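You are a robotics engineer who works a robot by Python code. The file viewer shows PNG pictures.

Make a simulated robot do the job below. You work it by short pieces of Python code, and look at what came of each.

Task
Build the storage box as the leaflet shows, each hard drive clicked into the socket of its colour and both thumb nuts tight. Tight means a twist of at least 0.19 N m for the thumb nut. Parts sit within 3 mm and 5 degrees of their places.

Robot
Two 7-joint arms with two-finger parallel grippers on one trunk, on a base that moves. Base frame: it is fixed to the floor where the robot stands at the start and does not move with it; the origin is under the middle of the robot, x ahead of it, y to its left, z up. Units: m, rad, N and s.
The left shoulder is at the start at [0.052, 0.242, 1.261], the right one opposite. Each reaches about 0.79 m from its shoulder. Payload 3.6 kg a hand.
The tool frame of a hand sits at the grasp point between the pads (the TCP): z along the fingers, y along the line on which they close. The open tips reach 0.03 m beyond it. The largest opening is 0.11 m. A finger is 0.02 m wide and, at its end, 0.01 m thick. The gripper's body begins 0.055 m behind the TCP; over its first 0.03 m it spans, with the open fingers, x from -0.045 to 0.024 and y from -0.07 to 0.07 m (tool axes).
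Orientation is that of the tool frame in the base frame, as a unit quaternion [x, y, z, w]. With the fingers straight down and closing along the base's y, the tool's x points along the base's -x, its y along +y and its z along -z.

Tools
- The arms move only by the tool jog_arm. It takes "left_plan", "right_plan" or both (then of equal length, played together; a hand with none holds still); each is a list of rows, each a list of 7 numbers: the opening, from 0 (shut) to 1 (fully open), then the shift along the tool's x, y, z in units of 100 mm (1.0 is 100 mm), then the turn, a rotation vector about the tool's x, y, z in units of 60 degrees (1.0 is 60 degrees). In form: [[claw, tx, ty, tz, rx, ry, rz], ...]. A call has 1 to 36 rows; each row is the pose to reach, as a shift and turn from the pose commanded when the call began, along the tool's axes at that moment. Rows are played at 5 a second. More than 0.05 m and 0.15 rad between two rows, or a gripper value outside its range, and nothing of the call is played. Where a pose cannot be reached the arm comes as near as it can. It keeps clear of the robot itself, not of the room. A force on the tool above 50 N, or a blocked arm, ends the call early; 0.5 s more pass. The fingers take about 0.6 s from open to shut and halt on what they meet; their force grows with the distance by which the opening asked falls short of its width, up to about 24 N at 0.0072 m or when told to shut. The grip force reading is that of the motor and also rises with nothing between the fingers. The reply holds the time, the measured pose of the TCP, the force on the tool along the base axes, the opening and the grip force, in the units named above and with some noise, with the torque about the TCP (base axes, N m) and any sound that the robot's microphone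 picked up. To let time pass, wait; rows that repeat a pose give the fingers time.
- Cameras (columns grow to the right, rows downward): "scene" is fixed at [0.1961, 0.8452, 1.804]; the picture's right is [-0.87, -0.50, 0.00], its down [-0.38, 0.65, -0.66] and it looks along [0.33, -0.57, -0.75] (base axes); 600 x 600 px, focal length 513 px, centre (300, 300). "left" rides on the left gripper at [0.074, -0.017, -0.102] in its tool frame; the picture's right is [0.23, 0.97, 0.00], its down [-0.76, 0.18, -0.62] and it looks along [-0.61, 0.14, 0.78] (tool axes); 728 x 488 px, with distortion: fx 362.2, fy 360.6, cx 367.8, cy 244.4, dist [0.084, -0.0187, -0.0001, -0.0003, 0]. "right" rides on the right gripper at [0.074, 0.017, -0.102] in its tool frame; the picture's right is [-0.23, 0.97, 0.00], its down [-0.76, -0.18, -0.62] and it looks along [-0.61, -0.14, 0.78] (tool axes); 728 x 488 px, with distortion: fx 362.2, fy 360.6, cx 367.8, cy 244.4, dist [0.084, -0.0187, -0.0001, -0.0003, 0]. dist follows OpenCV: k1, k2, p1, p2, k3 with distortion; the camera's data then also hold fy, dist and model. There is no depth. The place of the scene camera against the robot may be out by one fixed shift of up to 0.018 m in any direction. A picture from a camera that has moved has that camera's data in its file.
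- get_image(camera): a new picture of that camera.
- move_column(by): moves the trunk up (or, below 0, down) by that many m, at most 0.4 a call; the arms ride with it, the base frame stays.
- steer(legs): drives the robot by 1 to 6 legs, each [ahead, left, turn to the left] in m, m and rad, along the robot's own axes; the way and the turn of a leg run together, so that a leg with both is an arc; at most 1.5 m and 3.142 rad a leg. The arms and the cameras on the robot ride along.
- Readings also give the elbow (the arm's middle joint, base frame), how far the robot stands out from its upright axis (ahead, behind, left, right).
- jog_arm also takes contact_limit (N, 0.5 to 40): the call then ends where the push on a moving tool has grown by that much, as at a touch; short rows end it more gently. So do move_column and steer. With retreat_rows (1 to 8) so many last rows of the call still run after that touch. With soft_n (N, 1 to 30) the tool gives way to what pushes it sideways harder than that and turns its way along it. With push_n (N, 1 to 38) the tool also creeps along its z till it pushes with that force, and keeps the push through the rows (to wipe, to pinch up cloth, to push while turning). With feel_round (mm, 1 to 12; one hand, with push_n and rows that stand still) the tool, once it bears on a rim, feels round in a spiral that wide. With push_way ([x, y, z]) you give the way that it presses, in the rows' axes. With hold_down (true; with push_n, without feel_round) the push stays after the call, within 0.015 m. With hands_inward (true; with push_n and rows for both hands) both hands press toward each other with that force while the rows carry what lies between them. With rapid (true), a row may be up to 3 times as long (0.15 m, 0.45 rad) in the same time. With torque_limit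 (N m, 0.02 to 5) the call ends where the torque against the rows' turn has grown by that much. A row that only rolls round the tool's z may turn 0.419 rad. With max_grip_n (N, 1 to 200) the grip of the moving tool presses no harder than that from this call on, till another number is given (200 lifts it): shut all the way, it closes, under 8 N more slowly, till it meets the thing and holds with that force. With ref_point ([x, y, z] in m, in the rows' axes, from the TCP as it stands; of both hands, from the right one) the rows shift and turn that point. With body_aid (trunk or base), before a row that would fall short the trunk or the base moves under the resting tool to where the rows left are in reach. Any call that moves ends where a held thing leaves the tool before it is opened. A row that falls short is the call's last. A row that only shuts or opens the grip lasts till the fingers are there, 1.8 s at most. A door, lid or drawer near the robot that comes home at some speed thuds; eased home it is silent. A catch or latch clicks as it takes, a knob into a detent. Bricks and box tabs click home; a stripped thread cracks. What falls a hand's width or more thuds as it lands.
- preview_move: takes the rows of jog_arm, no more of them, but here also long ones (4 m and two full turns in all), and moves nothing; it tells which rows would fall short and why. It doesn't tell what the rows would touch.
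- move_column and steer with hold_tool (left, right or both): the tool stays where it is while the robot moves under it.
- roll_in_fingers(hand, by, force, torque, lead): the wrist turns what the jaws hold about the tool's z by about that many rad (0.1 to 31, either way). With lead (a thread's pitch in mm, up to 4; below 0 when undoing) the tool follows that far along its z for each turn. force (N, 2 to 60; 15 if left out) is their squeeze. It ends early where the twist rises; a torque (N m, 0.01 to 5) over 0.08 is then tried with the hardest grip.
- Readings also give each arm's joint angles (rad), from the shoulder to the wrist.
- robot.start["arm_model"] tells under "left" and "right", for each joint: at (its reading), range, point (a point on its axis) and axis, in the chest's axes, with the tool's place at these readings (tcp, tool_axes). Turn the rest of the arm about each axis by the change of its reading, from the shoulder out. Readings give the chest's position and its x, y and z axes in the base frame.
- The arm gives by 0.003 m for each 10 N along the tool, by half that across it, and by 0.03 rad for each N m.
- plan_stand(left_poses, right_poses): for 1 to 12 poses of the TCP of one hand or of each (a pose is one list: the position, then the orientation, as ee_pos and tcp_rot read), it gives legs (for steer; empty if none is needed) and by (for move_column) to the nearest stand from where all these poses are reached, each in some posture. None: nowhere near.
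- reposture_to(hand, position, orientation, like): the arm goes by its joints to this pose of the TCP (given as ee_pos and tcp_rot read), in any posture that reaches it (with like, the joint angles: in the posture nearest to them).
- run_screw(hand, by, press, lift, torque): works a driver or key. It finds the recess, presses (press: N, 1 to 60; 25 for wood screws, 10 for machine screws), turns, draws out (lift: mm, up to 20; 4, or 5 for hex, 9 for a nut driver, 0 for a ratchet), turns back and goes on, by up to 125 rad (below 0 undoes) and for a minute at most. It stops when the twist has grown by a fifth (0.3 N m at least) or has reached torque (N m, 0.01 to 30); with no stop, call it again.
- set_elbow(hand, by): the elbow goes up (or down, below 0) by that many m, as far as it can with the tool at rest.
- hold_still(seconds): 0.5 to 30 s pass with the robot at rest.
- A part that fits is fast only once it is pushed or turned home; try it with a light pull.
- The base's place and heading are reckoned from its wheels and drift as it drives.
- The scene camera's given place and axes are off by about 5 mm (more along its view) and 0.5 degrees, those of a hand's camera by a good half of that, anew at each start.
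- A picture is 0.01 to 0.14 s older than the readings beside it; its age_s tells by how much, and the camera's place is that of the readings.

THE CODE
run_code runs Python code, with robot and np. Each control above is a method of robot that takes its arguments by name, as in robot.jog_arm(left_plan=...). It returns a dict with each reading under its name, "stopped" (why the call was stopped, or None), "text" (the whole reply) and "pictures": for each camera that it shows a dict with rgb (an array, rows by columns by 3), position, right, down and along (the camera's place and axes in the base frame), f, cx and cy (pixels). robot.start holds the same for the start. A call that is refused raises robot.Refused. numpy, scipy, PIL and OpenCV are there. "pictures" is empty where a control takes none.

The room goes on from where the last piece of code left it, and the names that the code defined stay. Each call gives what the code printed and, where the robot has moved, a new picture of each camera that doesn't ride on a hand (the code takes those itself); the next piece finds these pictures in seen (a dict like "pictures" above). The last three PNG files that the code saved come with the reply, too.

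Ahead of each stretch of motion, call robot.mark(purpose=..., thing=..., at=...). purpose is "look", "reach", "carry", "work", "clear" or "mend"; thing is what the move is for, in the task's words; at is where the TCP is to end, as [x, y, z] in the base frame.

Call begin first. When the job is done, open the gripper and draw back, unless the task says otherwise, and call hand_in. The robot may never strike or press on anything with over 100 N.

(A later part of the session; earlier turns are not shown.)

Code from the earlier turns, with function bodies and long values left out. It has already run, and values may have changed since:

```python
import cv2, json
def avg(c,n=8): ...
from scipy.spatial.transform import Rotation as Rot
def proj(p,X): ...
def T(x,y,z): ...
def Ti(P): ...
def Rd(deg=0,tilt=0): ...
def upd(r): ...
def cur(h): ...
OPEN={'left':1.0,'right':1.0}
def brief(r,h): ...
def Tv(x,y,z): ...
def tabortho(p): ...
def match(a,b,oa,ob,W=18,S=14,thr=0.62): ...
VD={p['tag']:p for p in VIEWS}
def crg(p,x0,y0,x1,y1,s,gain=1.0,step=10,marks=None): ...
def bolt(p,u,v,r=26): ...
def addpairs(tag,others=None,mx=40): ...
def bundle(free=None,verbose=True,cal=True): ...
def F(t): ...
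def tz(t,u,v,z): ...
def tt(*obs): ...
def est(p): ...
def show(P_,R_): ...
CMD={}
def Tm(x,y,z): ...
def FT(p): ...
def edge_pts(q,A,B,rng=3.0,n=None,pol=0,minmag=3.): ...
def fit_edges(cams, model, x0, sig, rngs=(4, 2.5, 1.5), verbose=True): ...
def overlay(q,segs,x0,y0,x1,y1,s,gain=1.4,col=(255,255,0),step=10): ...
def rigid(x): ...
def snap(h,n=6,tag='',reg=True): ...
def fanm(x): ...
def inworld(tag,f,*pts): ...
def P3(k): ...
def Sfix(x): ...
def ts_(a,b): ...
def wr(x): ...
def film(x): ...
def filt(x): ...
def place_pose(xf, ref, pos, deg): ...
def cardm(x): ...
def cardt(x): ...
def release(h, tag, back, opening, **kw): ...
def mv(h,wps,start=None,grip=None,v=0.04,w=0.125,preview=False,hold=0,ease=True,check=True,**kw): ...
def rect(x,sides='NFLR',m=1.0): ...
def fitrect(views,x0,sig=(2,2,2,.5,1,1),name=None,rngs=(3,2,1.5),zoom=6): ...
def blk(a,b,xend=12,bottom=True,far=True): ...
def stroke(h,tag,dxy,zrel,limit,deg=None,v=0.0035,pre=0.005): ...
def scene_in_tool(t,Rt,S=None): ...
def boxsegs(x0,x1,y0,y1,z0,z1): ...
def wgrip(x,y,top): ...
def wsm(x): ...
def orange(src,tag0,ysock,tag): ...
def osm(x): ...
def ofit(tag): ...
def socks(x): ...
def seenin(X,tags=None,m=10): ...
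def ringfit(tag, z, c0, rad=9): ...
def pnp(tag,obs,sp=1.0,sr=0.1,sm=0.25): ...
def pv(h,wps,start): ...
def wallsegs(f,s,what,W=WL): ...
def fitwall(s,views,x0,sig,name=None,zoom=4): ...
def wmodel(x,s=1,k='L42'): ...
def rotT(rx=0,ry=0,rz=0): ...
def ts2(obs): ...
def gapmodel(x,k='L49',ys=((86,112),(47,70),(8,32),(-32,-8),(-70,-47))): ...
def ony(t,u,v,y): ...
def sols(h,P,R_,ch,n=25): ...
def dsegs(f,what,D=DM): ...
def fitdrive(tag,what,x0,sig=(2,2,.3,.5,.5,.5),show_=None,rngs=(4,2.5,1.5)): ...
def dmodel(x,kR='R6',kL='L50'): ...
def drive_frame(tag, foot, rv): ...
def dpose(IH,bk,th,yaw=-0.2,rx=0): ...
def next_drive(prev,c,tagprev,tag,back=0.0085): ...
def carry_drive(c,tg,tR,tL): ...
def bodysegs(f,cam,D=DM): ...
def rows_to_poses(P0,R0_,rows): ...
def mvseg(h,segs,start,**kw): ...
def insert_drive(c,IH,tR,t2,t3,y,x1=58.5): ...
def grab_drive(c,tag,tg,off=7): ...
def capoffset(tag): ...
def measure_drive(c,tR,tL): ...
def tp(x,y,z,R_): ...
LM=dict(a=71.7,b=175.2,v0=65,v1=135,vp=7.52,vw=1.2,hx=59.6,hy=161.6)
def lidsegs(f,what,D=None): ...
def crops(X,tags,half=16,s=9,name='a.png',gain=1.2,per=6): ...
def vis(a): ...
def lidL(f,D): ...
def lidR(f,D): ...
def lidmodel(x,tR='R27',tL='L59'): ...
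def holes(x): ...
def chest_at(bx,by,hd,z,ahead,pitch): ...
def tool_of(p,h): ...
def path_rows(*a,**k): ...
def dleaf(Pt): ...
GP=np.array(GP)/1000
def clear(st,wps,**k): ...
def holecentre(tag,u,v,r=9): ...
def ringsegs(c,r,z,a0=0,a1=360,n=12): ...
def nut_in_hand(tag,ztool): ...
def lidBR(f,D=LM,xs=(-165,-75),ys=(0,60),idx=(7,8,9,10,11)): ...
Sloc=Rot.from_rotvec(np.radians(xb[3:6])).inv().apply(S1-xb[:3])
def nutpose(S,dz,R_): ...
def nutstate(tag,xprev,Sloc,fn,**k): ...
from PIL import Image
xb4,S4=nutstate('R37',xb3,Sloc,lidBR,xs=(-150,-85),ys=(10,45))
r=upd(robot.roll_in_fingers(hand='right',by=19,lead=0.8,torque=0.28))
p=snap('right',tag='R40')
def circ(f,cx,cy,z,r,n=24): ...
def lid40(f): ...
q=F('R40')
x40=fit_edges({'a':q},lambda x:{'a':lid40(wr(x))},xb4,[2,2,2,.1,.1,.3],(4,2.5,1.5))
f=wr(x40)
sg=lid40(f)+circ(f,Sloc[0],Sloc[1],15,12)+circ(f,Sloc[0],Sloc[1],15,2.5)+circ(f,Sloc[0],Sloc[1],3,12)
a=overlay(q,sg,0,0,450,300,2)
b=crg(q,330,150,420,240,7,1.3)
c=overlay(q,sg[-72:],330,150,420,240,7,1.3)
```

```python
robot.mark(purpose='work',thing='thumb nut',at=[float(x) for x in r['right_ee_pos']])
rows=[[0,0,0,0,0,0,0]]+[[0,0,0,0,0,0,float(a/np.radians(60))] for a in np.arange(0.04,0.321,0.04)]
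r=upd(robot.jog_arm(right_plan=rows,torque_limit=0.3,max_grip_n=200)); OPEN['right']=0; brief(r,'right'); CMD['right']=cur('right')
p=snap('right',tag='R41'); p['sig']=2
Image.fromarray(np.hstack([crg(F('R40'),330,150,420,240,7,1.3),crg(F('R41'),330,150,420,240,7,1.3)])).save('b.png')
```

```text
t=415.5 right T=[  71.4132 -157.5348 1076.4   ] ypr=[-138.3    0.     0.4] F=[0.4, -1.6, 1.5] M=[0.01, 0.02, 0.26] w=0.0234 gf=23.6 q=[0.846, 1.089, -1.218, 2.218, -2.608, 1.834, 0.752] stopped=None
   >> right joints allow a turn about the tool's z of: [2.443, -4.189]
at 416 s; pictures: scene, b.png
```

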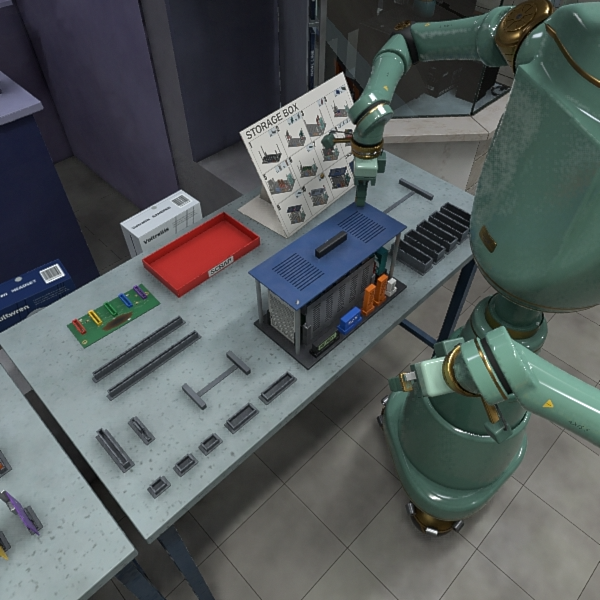

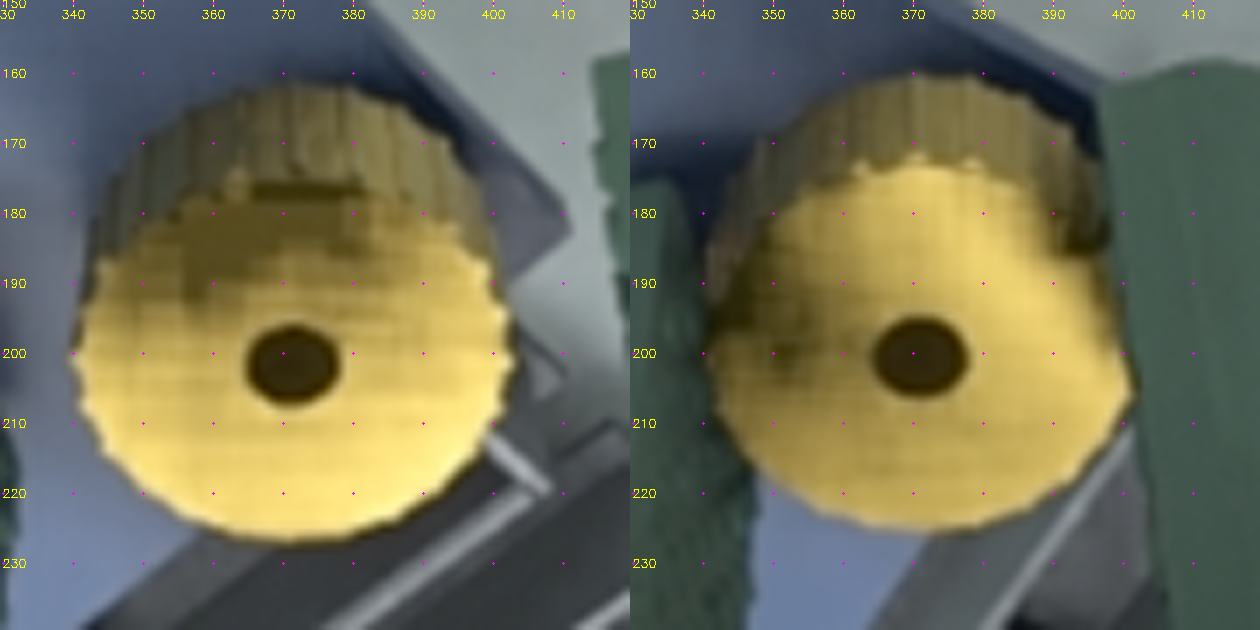

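```python
for t in ['R28','R29','R30','R31','R32','R33','R34','R35','R36']:
    if t in VD: print(t,show(*est(t)))
addpairs('R41'); bundle(free=['R41'],cal=False,verbose=False); print(show(*est('R41')))
print(GP.shape, GP.min(0),GP.max(0))
sc=avg('scene',4) if True else None
Image.fromarray(crg(sc,320,60,480,260,5,1.2)).save('a.png')
```

```text
R28 (array([  11.89,    1.8 , 1091.98]), array([-90.28,   0.24,   0.11]))
R29 (array([  12.8 ,    2.62, 1075.34]), array([-90.22,   0.31,   0.01]))
R30 (array([  11.8,    3. , 1151.1]), array([-90.23,  -0.03,   0.33]))
R31 (array([-153.83,   27.74, 1149.69]), array([-31.17,  -0.16,   0.28]))
R32 (array([ 294.33, -565.4 ,  942.56]), array([90.25, -0.16, -0.13]))
R33 (array([ 298.79, -563.13,  895.96]), array([90.32, -0.14, -0.06]))
R34 (array([  74.1 , -161.18, 1119.47]), array([-25.38,   0.45,  -0.31]))
R35 (array([  72.59, -158.98, 1090.11]), array([-25.48,  -0.22,   0.03]))
R36 (array([  71.32, -160.16, 1082.13]), array([-25.52,  -0.22,   0.07]))
(array([  72.06, -160.39, 1077.92]), array([-137.88,   -0.16,    0.19]))
(80, 3) [-0.0495 -0.06   -0.23  ] [0.088 0.06  0.03 ]
at 416 s; pictures: a.png
```

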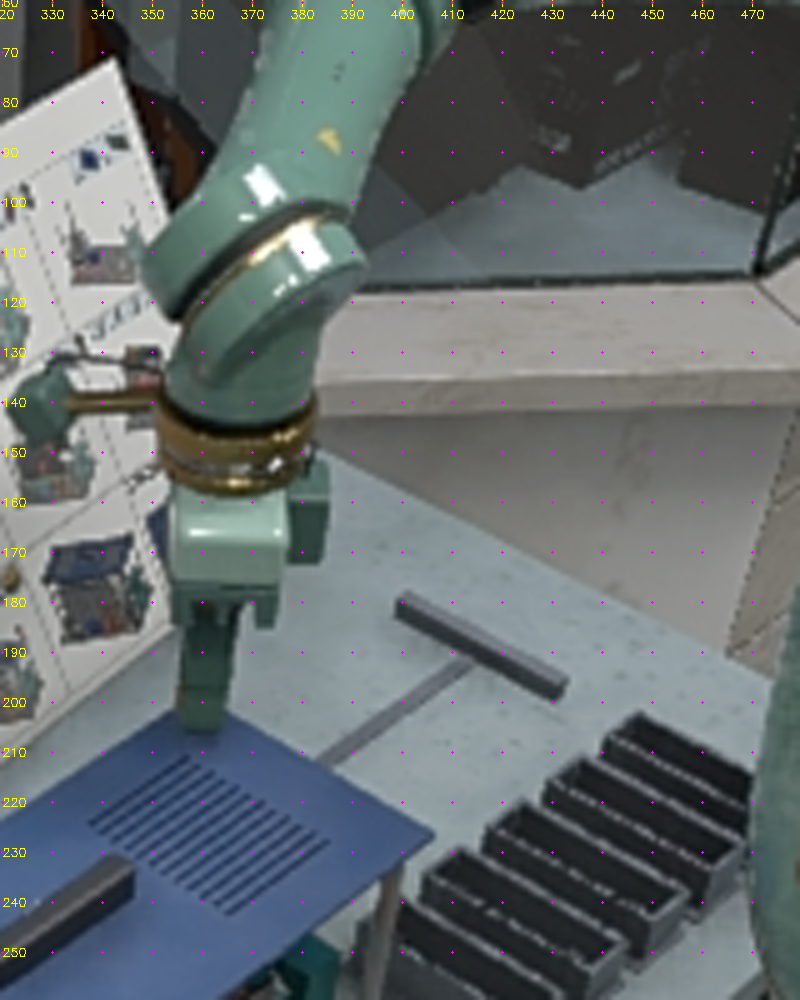

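```python
st=est('R41')
wps=[(Tm(72,-160.4,1112),Rd(-137),0.34),(Tm(150,-300,1135),Rd(-190),0.34),(Tm(245,-555,1100),Rd(-255),0.34),(Tm(389,-575,1070),Rd(-270),0.34)]
print(clear(st,wps,v=0.04,w=0.125))
o=OPEN['right']; OPEN['right']=0.34
mv('right',wps,start=st,preview=True); OPEN['right']=o
for t in ('R32','R33'):
    q=F(t); uv=proj(q,np.array([Tm(390.2,-573.4,874.8)]))[0]; print(t,uv)
Image.fromarray(VD['R32']['rgb'].astype(np.uint8)).save('a.png')
```

```text
[232, 235, 232, 227, 220, 213, 206, 198, 191, 187, 181, 173, 165, 157, 148, 138, 129, 120, 106, 86, 67, 50, 44]
23 every row is in reach
R32 [184.0141 174.3148]
R33 [145.6107 221.6014]
at 416 s; pictures: scene, a.png
```

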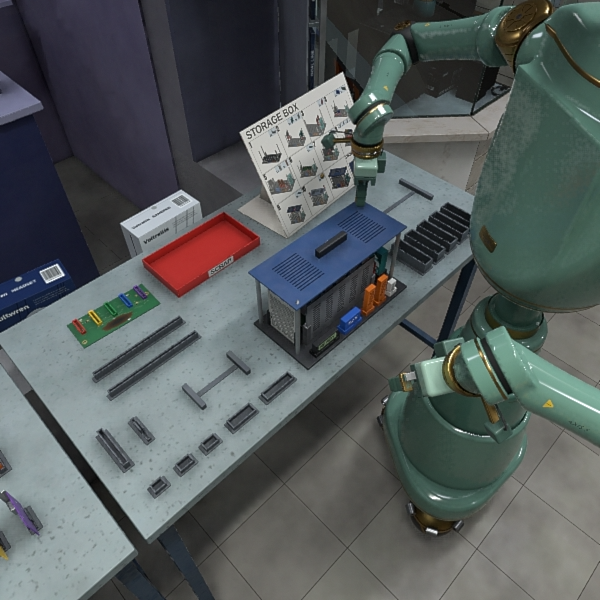

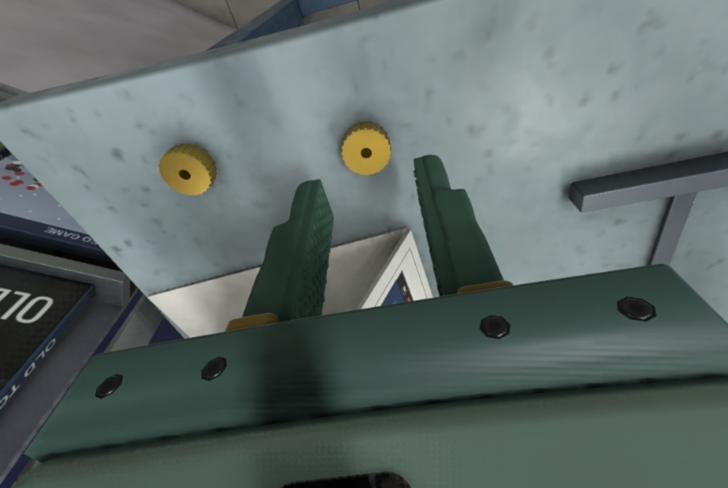

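```python
robot.mark(purpose='clear',thing='thumb nut',at=[float(x) for x in Tm(72,-160.4,1112)])
st=release('right','R41',0,0.34)
robot.mark(purpose='reach',thing='thumb nut',at=[float(x) for x in Tm(390,-573.4,895)])
r=mv('right',wps,start=st)
p=snap('right',tag='R42'); p['sig']=2
print(addpairs('R42')); bundle(free=['R42'],cal=False,verbose=False); print(show(*est('R42')))
print(Ti(np.array(r['right_elbow']))*1000)
Image.fromarray(VD['R42']['rgb'].astype(np.uint8)).save('a.png')
```

```text
t=416.1 right T=[  73.1433 -158.2182 1076.9   ] ypr=[-139.1    0.1    0.2] F=[0.0, -0.5, -0.1] M=[-0.03, 0.01, 0.0] w=0.0375 gf=0.0 q=[0.845, 1.089, -1.216, 2.217, -2.608, 1.834, 0.761] stopped=None
   >> right joints allow a turn about the tool's z of: [2.443, -4.189]
t=421.2 right T=[ 382.5466 -579.3905 1068.8   ] ypr=[89.  -0.2 -0.1] F=[-0.5, -1.1, 0.1] M=[0.04, 0.02, -0.03] w=0.0375 gf=0.1 q=[0.929, 1.733, -1.735, 1.047, -1.283, 1.112, 1.372] stopped=None
   >> right joints allow a turn about the tool's z of: [1.571, -4.363]
{'R2': 35, 'L50': 3, 'L51': 3, 'L52': 3, 'L53': 3, 'L54': 3, 'L55': 3, 'L57': 3, 'R26': 4, 'L59': 4, 'L60': 8, 'L61': 10, 'L62': 11, 'L63': 7, 'R32': 40, 'R33': 23, 'R33g': 29, 'R34': 20, 'R35': 19, 'R36': 15, 'R37': 16, 'R40': 40, 'R41': 22}
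(array([ 381.57, -577.95, 1068.77]), array([89.3 , -0.54, -0.2 ]))
[ 137.3442 -576.7253 1410.6   ]
at 421 s; pictures: scene, a.png
```

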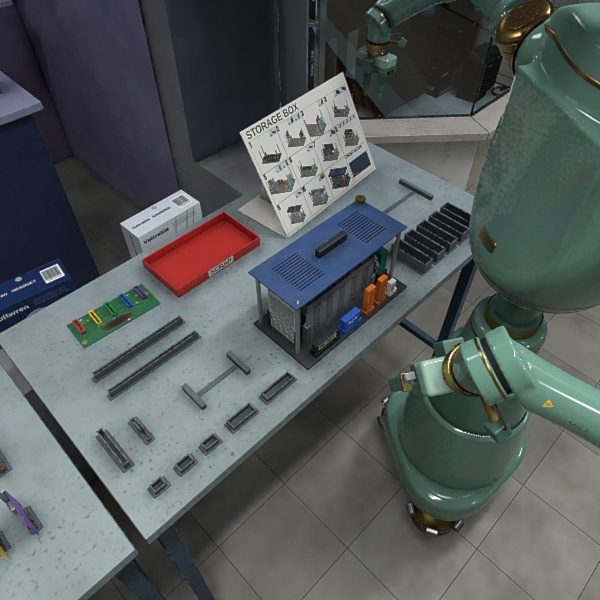

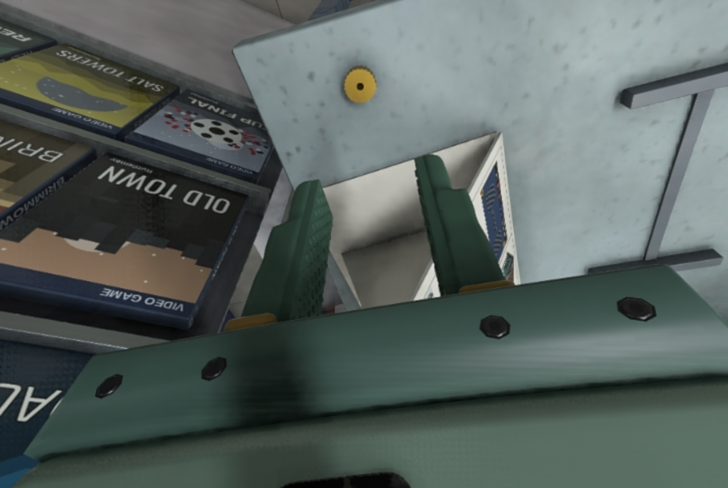

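```python
sc=seen['scene']
def ray(p,u,v):
    d=np.array(p['along'])+np.array(p['right'])*(u-p['cx'])/p['f']+np.array(p['down'])*(v-p['cy'])/p['f']; return np.array(p['position']),d
for u,v in [(300,409),(400,322),(460,270)]:
    o,d=ray(sc,u,v); print(Ti(o+d*(0.86-o[2])/d[2])*1000)
# chest outline against the upright axis at (-330,-271.5)
for z in (900,950,1000,1050,1100,1200):
    print(z,proj(sc,np.array([Tm(-330,-271.5,z),Tm(-230,-271.5,z),Tm(-180,-271.5,z),Tm(-130,-271.5,z)])).round(0).tolist())
print(tz('R42',*holecentre('R42',360.5,86.5,6),0.8748))
Image.fromarray(crg(sc,400,150,600,420,4,1.2,20)).save('a.png')
```

```text
[-139.0473  257.7842  860.    ]
[-144.1602  -72.8306  860.    ]
[-148.409  -320.6794  860.    ]
900 [[519.0, 308.0], [481.0, 286.0], [464.0, 275.0], [446.0, 265.0]]
950 [[526.0, 293.0], [487.0, 271.0], [469.0, 260.0], [451.0, 250.0]]
1000 [[534.0, 278.0], [493.0, 255.0], [474.0, 245.0], [456.0, 235.0]]
1050 [[542.0, 261.0], [500.0, 239.0], [480.0, 228.0], [461.0, 218.0]]
1100 [[551.0, 244.0], [506.0, 221.0], [486.0, 211.0], [466.0, 200.0]]
1200 [[570.0, 204.0], [522.0, 182.0], [499.0, 171.0], [478.0, 161.0]]
[ 389.7 -574.8  874.8]
at 421 s; pictures: a.png
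```

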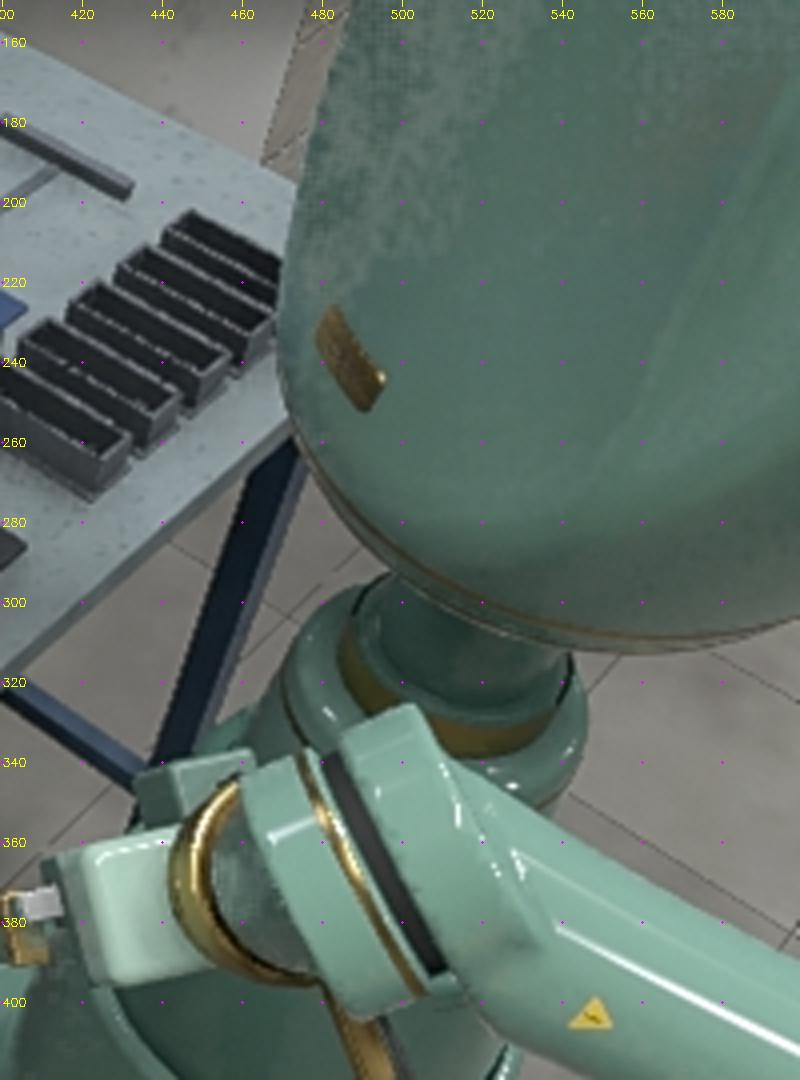

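```python
print([l for l in robot.start['text'].split('\n') if l.startswith(('chest','robot','stands','trunk'))])
r=upd(robot.move_column(by=-0.12)); brief(r,'right'); brief(r,'left'); print(r['chest position'] if 'chest position' in r else [l for l in r['text'].split('\n') if l.startswith('chest')])
CMD['right']=cur('right'); CMD['left']=cur('left')
p=snap('right',tag='R43'); p['sig']=2
print(addpairs('R43')); bundle(free=['R43'],cal=False,verbose=False); print(show(*est('R43')))
uv=proj(F('R43'),np.array([Tm(390,-574,874.8)]))[0]; k=holecentre('R43',*uv,9); k=holecentre('R43',*k,8); N2=tz('R43',*k,0.8748); print(uv,k,N2)
Image.fromarray(VD['R43']['rgb'].astype(np.uint8)).save('a.png')
```

```text
['trunk travel left (down, up): [-0.376, 0.387]', 'robot x, y, heading: [0.0015, -0.0003, -0.003]', 'stands out: [0.424, 0.278, 0.615, 0.302]', 'chest position: [0.0327, -0.0003, 1.2621]', 'chest axes: [[0.9961, 0.0, -0.0886], [0.0, 1.0, -0.0002], [0.0886, 0.0002, 0.9961]]']
t=423.2 right T=[ 380.4914 -577.862   949.6   ] ypr=[89.  -0.1 -0.2] F=[-0.2, -0.3, 0.3] M=[0.02, -0.01, 0.01] w=0.0375 gf=0.1 q=[0.34, 1.777, -1.37, 1.089, -0.906, 0.951, 1.267] stopped=None
t=423.2 left T=[-357.8385  180.1938 1017.6   ] ypr=[-31.1 -30.   -0.2] F=[-1.1, -1.5, -0.3] M=[0.02, -0.04, 0.01] w=0.1097 gf=0.0 q=[0.431, 1.244, -0.534, 2.108, 2.066, -1.491, -0.469] stopped=None
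[0.1673, -0.0628, 1.2852]
{'R2': 30, 'L50': 3, 'L51': 3, 'L52': 3, 'L53': 5, 'L54': 4, 'L55': 4, 'L56': 3, 'L57': 3, 'R26': 11, 'L58': 4, 'R26g': 4, 'L59': 5, 'L60': 6, 'L61': 7, 'L62': 10, 'R32': 26, 'R33': 12, 'R33g': 16, 'R34': 6, 'R40': 7, 'R42': 40}
(array([ 381.37, -579.1 ,  950.94]), array([89.48, -0.25, -0.44]))
[357.2907 155.9711] (np.float64(357.4964667878054), np.float64(157.0793458509994)) [ 390.1 -573.4  874.8]
at 423 s; pictures: scene, a.png
```

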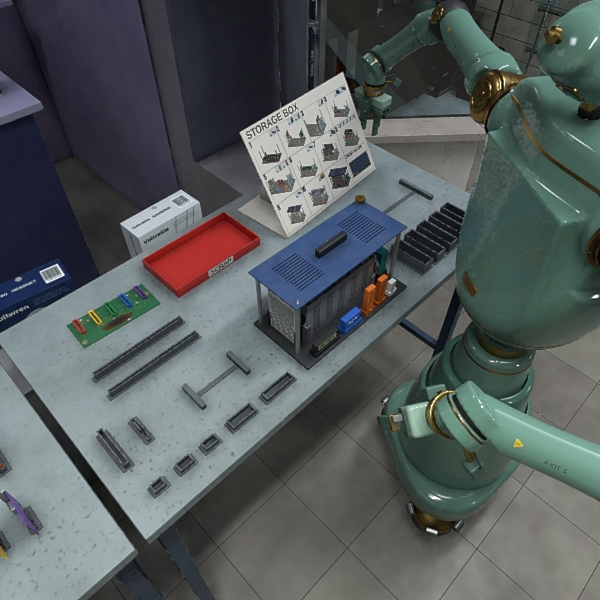

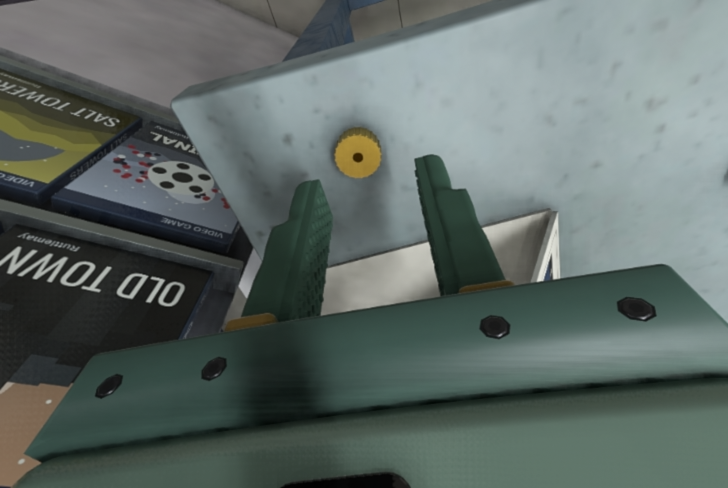

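```python
st=est('R43')
wps=[(Tm(389.6,-573.8,922),Rd(90),0.34),(Tm(390.1,-573.4,895.5),Rd(90),0.34)]
print(clear(st,wps,v=0.015))
r=mv('right',wps,start=st,v=0.015)
p=snap('right',tag='R44'); p['sig']=2
addpairs('R44'); bundle(free=['R44'],cal=False,verbose=False); print(show(*est('R44')))
Pc,Rc_=est('R44'); zt=Ti(Pc)[2]*1000-874.8; print(zt,nut_in_hand('R44',zt))
Image.fromarray(VD['R44']['rgb'].astype(np.uint8)).save('a.png')
```

```text
[37, 34, 34, 33, 33]
t=424.5 right T=[ 389.5091 -573.2218  893.6   ] ypr=[89.3  0.2  0.3] F=[-0.6, -1.0, 0.2] M=[0.03, -0.02, 0.0] w=0.0375 gf=0.0 q=[0.321, 1.585, -1.34, 0.883, -0.935, 0.97, 1.23] stopped=None
   >> right joints allow a turn about the tool's z of: [1.745, -4.189]
(array([ 390.14, -573.36,  894.66]), array([89.91,  0.15,  0.14]))
19.8572116546286 (array([-0.33, -0.16, 19.86]), (np.float64(371.07357479717103), np.float64(203.07712246320605)))
at 425 s; pictures: scene, a.png
```

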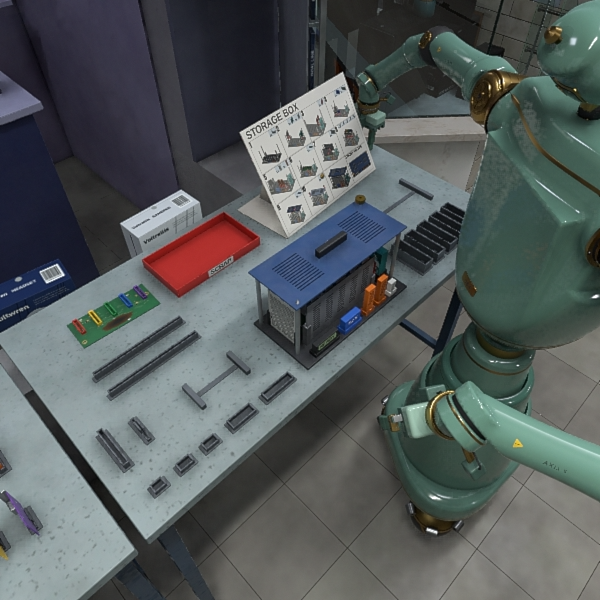

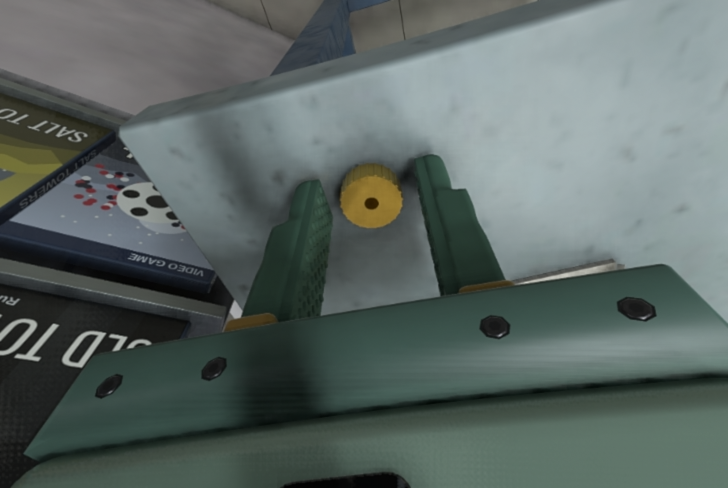

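```python
r=mv('right',[],start=est('R44'),grip=0)
p=snap('right',tag='R44g'); p['sig']=2
addpairs('R44g'); bundle(free=['R44g'],cal=False,verbose=False); st=est('R44g'); print(show(*st))
zt=Ti(st[0])[2]*1000-874.8; print(zt,nut_in_hand('R44g',zt))
wps=[(Tm(385,-578,930),Rd(90),0),(Tm(320,-590,1000),Rd(100),0),(Tm(240,-535,1075),Rd(130),0),(Tm(185,-330,1125),Rd(195),0),(Tm(85,-70,1130),Rd(270),0),(Tm(-47.7,163,1121),Rd(335),0)]
print(clear(st,wps,v=0.045,w=0.143))
mv('right',wps,start=st,v=0.045,w=0.143,preview=True)
```

```text
t=425.1 right T=[ 389.3664 -573.466   894.1   ] ypr=[89.3  0.2  0.3] F=[-0.7, 0.0, 0.0] M=[-0.01, 0.0, 0.03] w=0.0238 gf=23.7 q=[0.321, 1.587, -1.34, 0.885, -0.935, 0.97, 1.23] stopped=None
   >> right joints allow a turn about the tool's z of: [1.745, -4.189]
(array([ 390.13, -573.5 ,  894.86]), array([89.94,  0.12,  0.17]))
20.06345742211022 (array([-0.23, -0.28, 20.06]), (np.float64(370.69756983245674), np.float64(202.65821636896578)))
[36, 45, 54, 65, 75, 87, 97, 108, 119, 130, 139, 141, 144, 148, 150, 155, 162, 171, 182, 188, 194, 202, 211, 222, 234, 250, 272, 297, 326, 357, 388, 417, 429]
33 every row is in reach
at 425 s; pictures: scene
```

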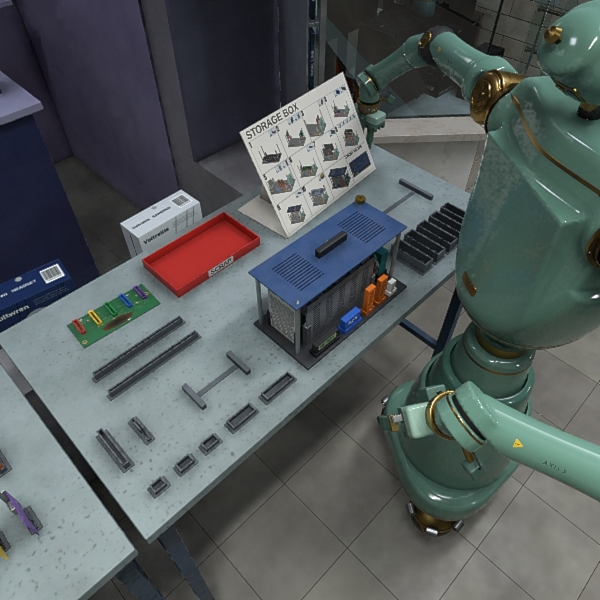

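```python
robot.mark(purpose='carry',thing='thumb nut',at=[float(x) for x in Tm(-47.7,163,1081)])
r=mv('right',wps,start=st,v=0.045,w=0.143)
print(Ti(np.array(r['right_elbow']))*1000)
p=snap('right',tag='R45'); p['sig']=2
print(addpairs('R45')); bundle(free=['R45'],cal=False,verbose=False); print(show(*est('R45')))
print(nut_in_hand('R45',20.06))
p=snap('left',tag='L64'); p['sig']=2
Image.fromarray(VD['R45']['rgb'].astype(np.uint8)).save('a.png'); Image.fromarray(VD['L64']['rgb'].astype(np.uint8)).save('b.png')
```

```text
t=433.7 right T=[ -42.7552  166.914  1121.5   ] ypr=[-25.5   0.    0. ] F=[0.1, 0.1, -0.3] M=[0.0, 0.02, 0.0] w=0.0237 gf=24.4 q=[1.627, 0.044, -1.44, 1.124, -2.344, 2.072, -1.347] stopped=None
   >> right joints allow a turn about the tool's z of: [4.538, -1.745]
[  61.3573 -101.8644 1282.8   ]
{'L1': 37, 'L1b': 37, 'R1': 20, 'L2': 14, 'L3': 13, 'L4': 22, 'L0': 27, 'L6': 7, 'L9': 5, 'L10': 5, 'L12': 16, 'L13': 7, 'L14': 3, 'L15': 40, 'L16': 39, 'L21': 17, 'L28': 9, 'L29g': 5, 'L31': 4, 'L34': 23, 'L40': 40, 'L41': 19, 'L41g': 21, 'L45': 40, 'L46': 23, 'L46g': 28, 'L49': 6, 'R6': 24, 'L50': 5, 'R7': 18, 'L51': 6, 'R8': 18, 'L52': 6, 'R9': 15, 'L53': 3, 'R11': 19, 'L54': 4, 'R12': 6, 'R13': 4, 'R15': 16, 'L55': 4, 'R16': 3, 'R17': 3, 'R19': 11, 'L56': 5, 'R23': 5, 'L57': 6, 'L58': 6, 'L59': 4, 'L60': 4, 'L61': 6, 'L62': 4, 'L63': 40, 'R38': 6}
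(array([ -44.92,  163.85, 1123.05]), array([-25.32,  -0.3 ,   0.03]))
(array([-0.49, -0.18, 20.06]), (np.float64(371.0971685393258), np.float64(203.13300374531835)))
at 434 s; pictures: scene, a.png, b.png
```

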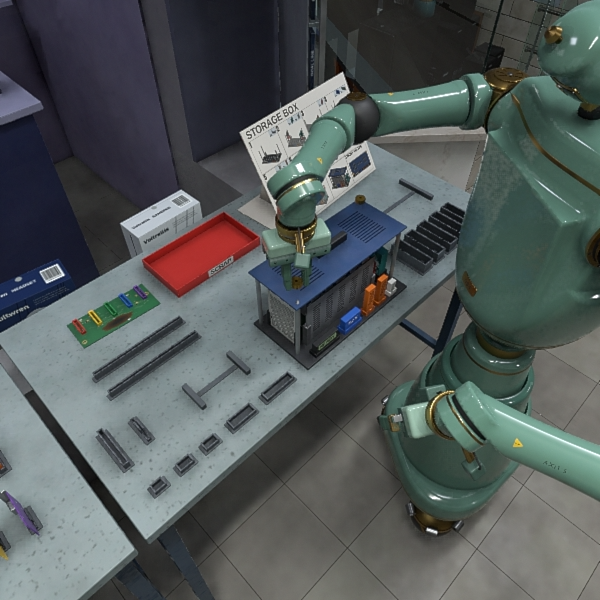

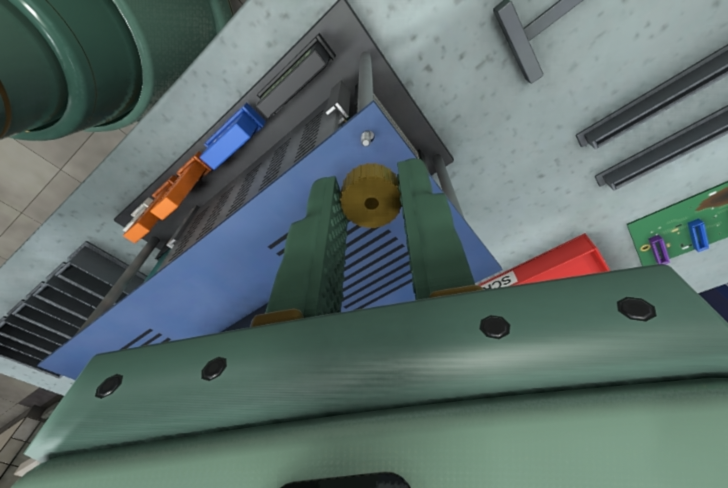

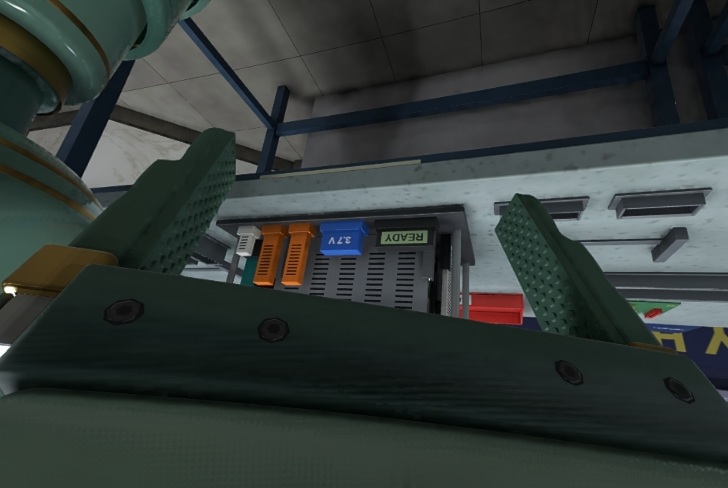

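```python
def hidden(uv):
    u,v=uv
    poly=np.array([(335,172),(312,174),(300,215),(286,222),(266,310),(245,314),(245,325),(90,348),(20,455),(20,488),(728,488),(728,310),(672,258),(488,278),(478,278),(448,190),(436,188),(428,155),(396,155),(372,158),(345,165)],np.float32)
    gap=np.array([(352,232),(392,230),(403,222),(411,297),(347,306)],np.float32)
    inside=cv2.pointPolygonTest(poly,(float(u),float(v)),True)>-2
    ingap=cv2.pointPolygonTest(gap,(float(u),float(v)),True)>2
    return (inside and not ingap) or not(4<u<724 and 4<v<484)
def vis_parts(q,f,A,B,n=60):
    A=np.array(A,float);B=np.array(B,float); ts=np.linspace(0,1,n); uv=proj(q,np.array([f(*(A+t*(B-A))) for t in ts])); ok=np.array([not hidden(x) for x in uv]); out=[]; i=0
    while i<n:
        if ok[i]:
            j=i
            while j+1<n and ok[j+1]: j+=1
            if np.linalg.norm(uv[j]-uv[i])>8: out.append((A+ts[i]*(B-A),A+ts[j]*(B-A)))
            i=j+1
        else: i+=1
    return out
def lidFLsegs(q,f):
    a,b,v0,v1,vp,vw=[LM[k] for k in ('a','b','v0','v1','vp','vw')]
    L=[((-a,-60,0),(-a,b-2,0)),((-a+2,b,0),(a-2,b,0))]
    for i in range(12):
        for e in (-vw,vw): L.append((((i-5.5)*vp+e,v0+2,0),((i-5.5)*vp+e,v1-2,0)))
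    S=[s for A,B in L for s in vis_parts(q,f,A,B)]
    for i in range(12):
        for v in (v0,v1):
            A,B=((i-5.5)*vp-0.8,v,0),((i-5.5)*vp+0.8,v,0)
            if not hidden(proj(q,np.array([f(*A)]))[0]) and not hidden(proj(q,np.array([f(*B)]))[0]): S.append((np.array(A),np.array(B)))
    return S
def fitFL(tag,x0,verbose=True):
    q=F(tag); S=lidFLsegs(q,wr(x0)); mod=lambda x:{'a':[(wr(x)(*A),wr(x)(*B)) for A,B in S]}
    x=fit_edges({'a':q},mod,x0,[1.5,1.5,1.5,.05,.05,.2],(3,2,1.5),verbose=verbose); return x,mod(x)['a']
xf1,sg=fitFL('R45',np.array([12.5,1.5,1042.2,0,0.05,-0.17]))
q=F('R45'); f=wr(xf1)
Image.fromarray(overlay(q,sg,180,80,520,320,3,step=20)).save('a.png')
sg2=circ(f,-LM['hx'],LM['hy'],9,2.5,12)+circ(f,-LM['hx'],LM['hy'],0,3.5,12)
Image.fromarray(np.hstack([crg(q,350,120,390,160,14,1.0,5),overlay(q,sg2,350,120,390,160,14,1.0,step=5)])).save('b.png')
```

```text
fit [  12.75    1.95 1042.33    0.      0.07   -0.1 ] sd [0.17 0.1  0.19 0.05 0.05 0.07] 
  res [(23, 0.22), (17, -1.18), (22, 0.03), (4, -0.22), (3, 0.05), (5, 0.1), (10, -0.22), (13, 0.07), (15, -0.21), (16, 0.11), (18, -0.18), (19, 0.13), (20, -0.15), (20, 0.13), (20, -0.1), (20, 0.17), (21, -0.09), (19, 0.17), (14, -0.08), (11, 0.15), (3, -0.08), (3, 0.16), (3, 0.03)]
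at 434 s; pictures: a.png, b.png
```

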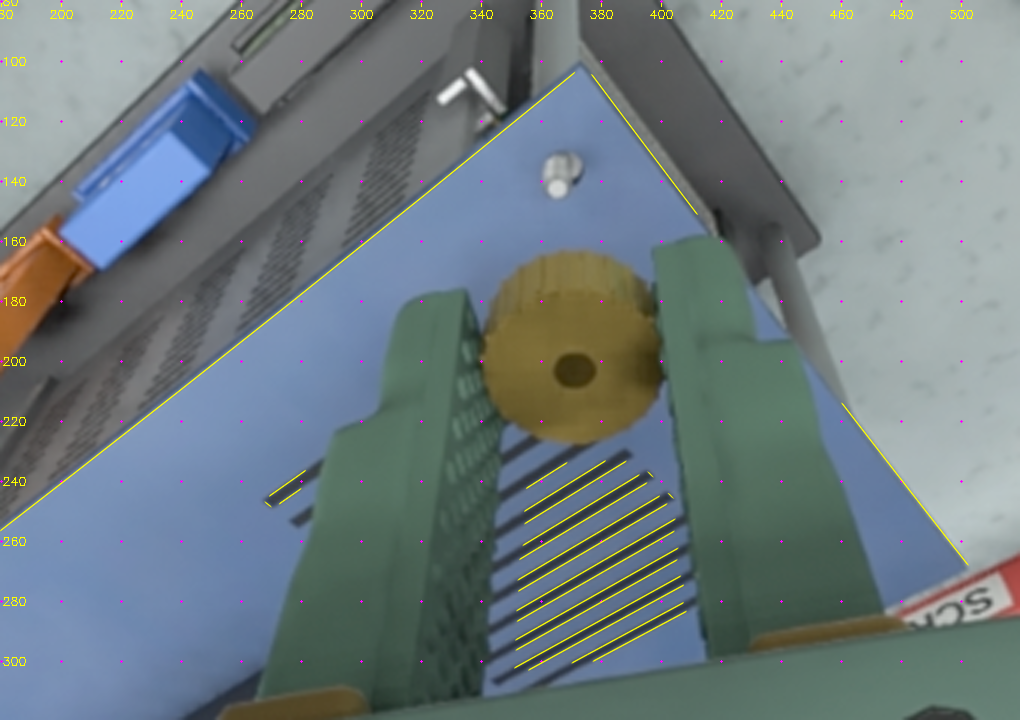

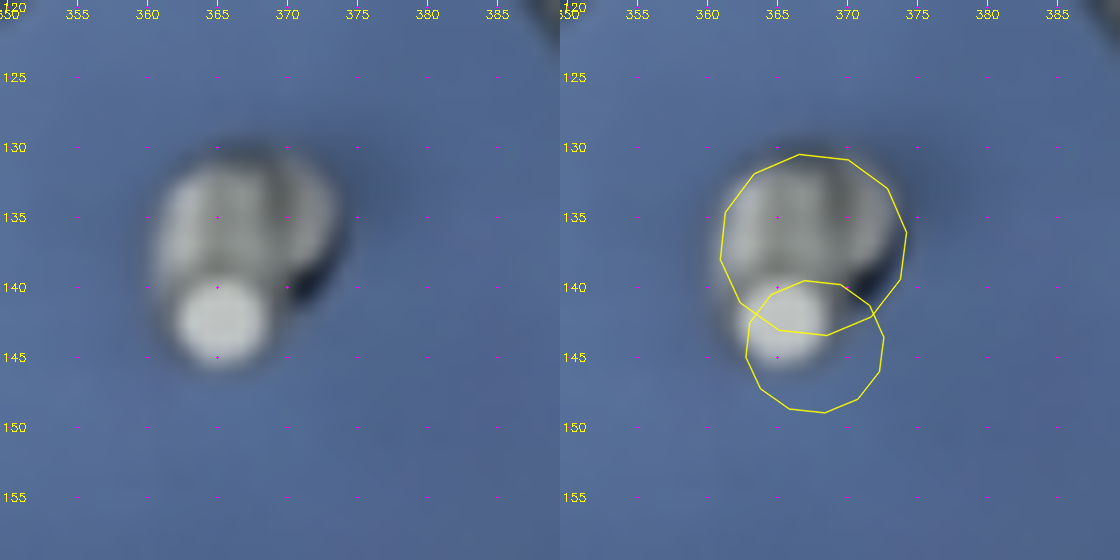

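```python
Sw=tz('R45',365.3,142.4,(xf1[2]+9.0)/1000)
Sloc2=Rot.from_rotvec(np.radians(xf1[3:6])).inv().apply(Sw-xf1[:3]); print(Sw,Sloc2)
NB2=np.array([-0.45,-0.15,35.0])/1000; NB=NB2
Rt=Rd(-25.3)
tgt=nutpose(Sw,3.5,Rt)
r=mv('right',[(tgt+np.array([0,0,0.012]),Rt,0),(tgt,Rt,0)],start=est('R45'),v=0.012)
def stateFL(tag,xp):
    p=snap('right',tag=tag); p['sig']=2; addpairs(tag); bundle(free=[tag],cal=False,verbose=False)
    x,sg=fitFL(tag,xp); S=Ti(wr(x)(*Sloc2))*1000; Pc,Rc_=est(tag); N=Ti(Pc+Rc_.apply(NB))*1000
    print(show(Pc,Rc_),'stud-nut',(S-N).round(2),nut_in_hand(tag,20.06)[0])
    Image.fromarray(overlay(F(tag),sg,180,80,520,320,3,step=20)).save('a.png'); return x,S
xf2,Sf2=stateFL('R46',xf1)
```

```text
[ -48.3  163.6 1051.3] [-61.3371 161.547    8.8896]
t=434.8 right T=[ -48.6588  167.743  1086.    ] ypr=[-25.6   0.    0. ] F=[-0.3, -0.1, -0.1] M=[0.01, 0.0, 0.01] w=0.0237 gf=24.0 q=[1.56, 0.038, -1.452, 1.129, -2.361, 2.007, -1.304] stopped=None
   >> right joints allow a turn about the tool's z of: [4.538, -1.745]
fit [  12.25    2.24 1042.68    0.02    0.07   -0.13] sd [0.13 0.07 0.14 0.05 0.05 0.05] 
  res [(24, 0.12), (1, 0.09), (5, -0.05), (9, 0.05), (3, -0.06), (5, -0.31), (6, 0.01), (9, -0.21), (10, 0.06), (13, -0.19), (14, 0.12), (16, -0.14), (17, 0.18), (14, -0.11), (12, 0.24), (7, -0.08), (3, 0.26), (3, 0.08), (3, -0.03), (3, -0.02), (3, -0.05), (3, 0.03), (3, 0.08), (3, -0.05)]
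(array([ -49.1 ,  164.23, 1088.38]), array([-25.47,  -0.07,  -0.04])) stud-nut [ 0.01  0.07 -1.69] [-0.48 -0.16 20.06]
at 435 s; pictures: scene, a.png
```

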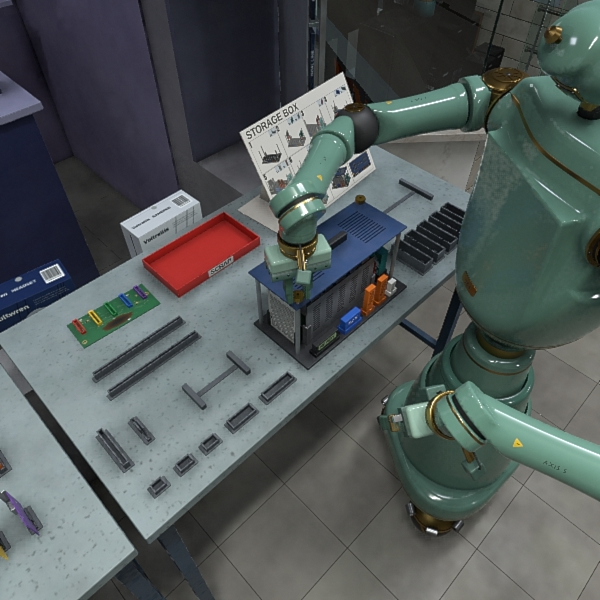

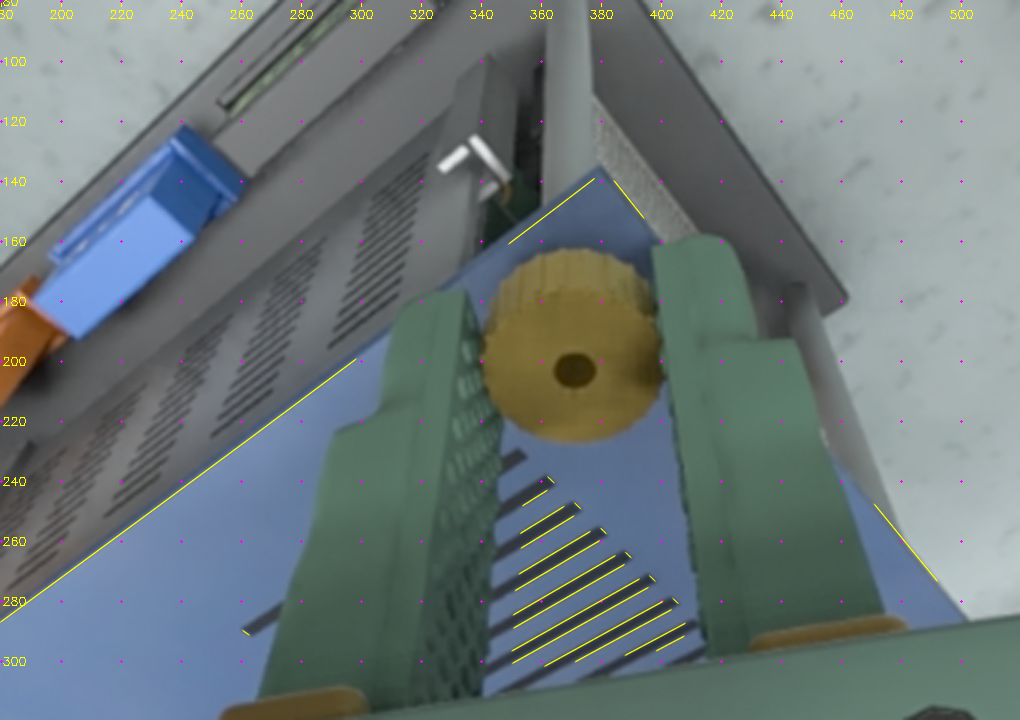

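```python
robot.mark(purpose='work',thing='thumb nut',at=[float(x) for x in Tm(-49,164.2,1077.5)])
rows=[[0,0,0,d/100,0,0,0] for d in (2,4,5.5,6.5,7.5,8.5)]
r=upd(robot.jog_arm(right_plan=rows,contact_limit=3)); brief(r,'right'); CMD['right']=cur('right')
xf3,Sf3=stateFL('R47',xf2)
```

```text
t=436.4 right T=[ -46.6942  167.7415 1082.6   ] ypr=[-25.6  -0.   -0.1] F=[0.5, -1.6, -0.3] M=[-0.04, -0.01, 0.01] w=0.0237 gf=24.7 q=[1.553, 0.04, -1.456, 1.126, -2.361, 1.998, -1.302] stopped=stopped in row 6 (right hand): the force on the tool changed by as much as was asked; the commanded pose now lies on the row's line, as far along as the tool got
   >> right joints allow a turn about the tool's z of: [4.538, -1.745] | stopped in row 6 (right hand): the force on the tool changed by as much as was asked; the commanded pose now lies on the row's line, as far along as the tool got
fit [  12.48    2.29 1042.76    0.02    0.08   -0.07] sd [0.13 0.07 0.14 0.05 0.05 0.05] 
  res [(24, 0.27), (1, 0.05), (3, -0.06), (8, 0.05), (3, -0.32), (5, -0.27), (6, 0.04), (9, -0.22), (10, 0.09), (12, -0.16), (13, 0.19), (15, -0.1), (15, 0.23), (10, -0.06), (7, 0.26), (3, -0.01), (3, 0.03), (3, 0.0), (3, -0.01), (3, 0.02), (3, -0.04), (3, -0.02), (3, 0.0)]
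(array([ -48.2 ,  164.06, 1083.64]), array([-25.46,  -0.07,  -0.08])) stud-nut [-0.8   0.24  3.16] [-0.66 -0.21 20.06]
at 436 s; pictures: scene, a.png
```

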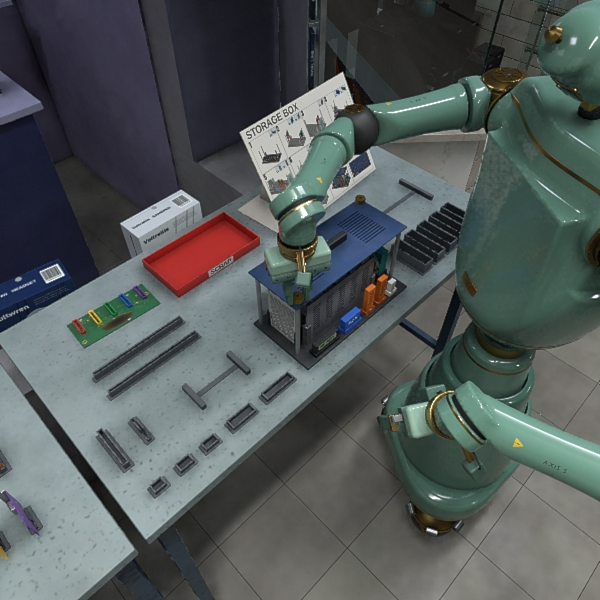

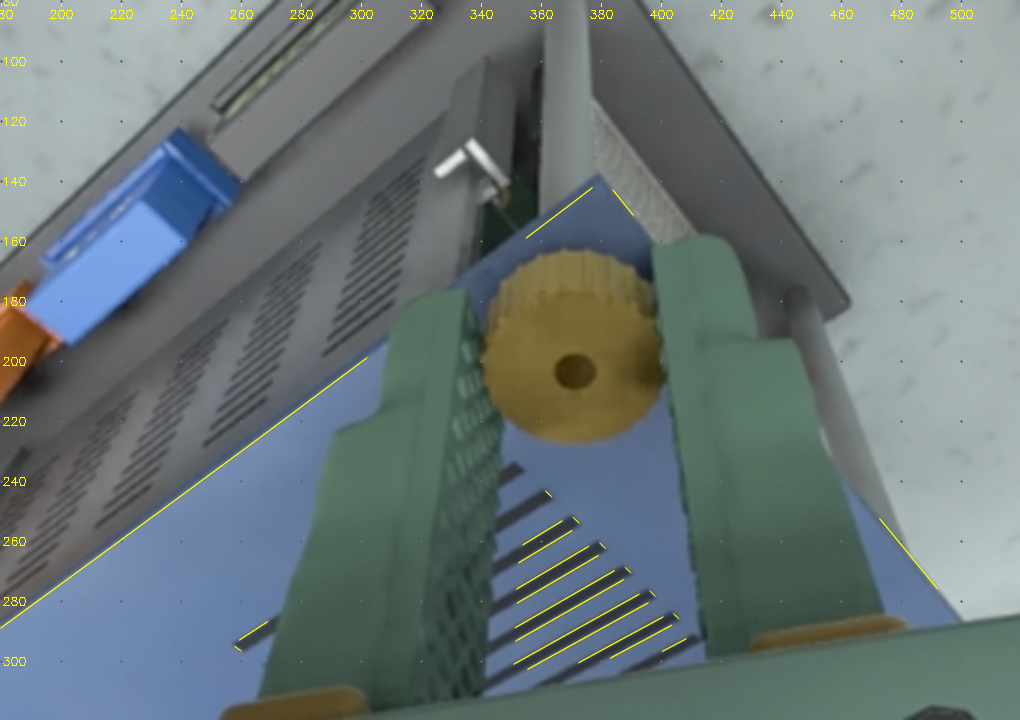

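```python
Pc,Rc_=est('R47')
d=Rc_.inv().apply(Tv(-0.8,0.24,0)/1000) if False else Rc_.inv().apply(Tm(-0.8,0.24,0)-Tm(0,0,0))
print(d*1000)
s=[float(d[0]*10),float(d[1]*10),0.0]
rows=[[0,*s,0,0,0]]+[[0,*s,0,0,float(a/np.radians(60))] for a in [0.1]+list(np.arange(0.3,3.91,0.3))]
print(robot.preview_move(right_plan=rows)['text'])
r=upd(robot.jog_arm(right_plan=rows,push_n=4,torque_limit=0.15,ref_point=[-0.00055,-0.0002,0.03])); brief(r,'right'); CMD['right']=cur('right')
p=snap('right',tag='R48'); p['sig']=2; addpairs('R48'); bundle(free=['R48'],cal=False,verbose=False); print(show(*est('R48')),nut_in_hand('R48',20.06))
Image.fromarray(VD['R48']['rgb'].astype(np.uint8)).save('a.png')
```

```text
[ 0.8255 -0.1272 -0.0009]
every row is in reach
t=439.9 right T=[ -45.8457  165.6897 1078.4   ] ypr=[111.   -0.2  -0. ] F=[2.1, -2.3, 3.7] M=[-0.09, -0.04, 0.01] w=0.0235 gf=23.9 q=[1.356, -0.007, -1.127, 1.138, -2.88, 2.306, 2.354] stopped=None
   >> right joints allow a turn about the tool's z of: [0.524, -5.76]
(array([ -47.96,  162.83, 1079.79]), array([111.68,  -0.22,  -0.03])) (array([ 1.57, -0.61, 20.06]), (np.float64(368.87942371431626), np.float64(199.03824975943547)))
at 440 s; pictures: scene, a.png
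```

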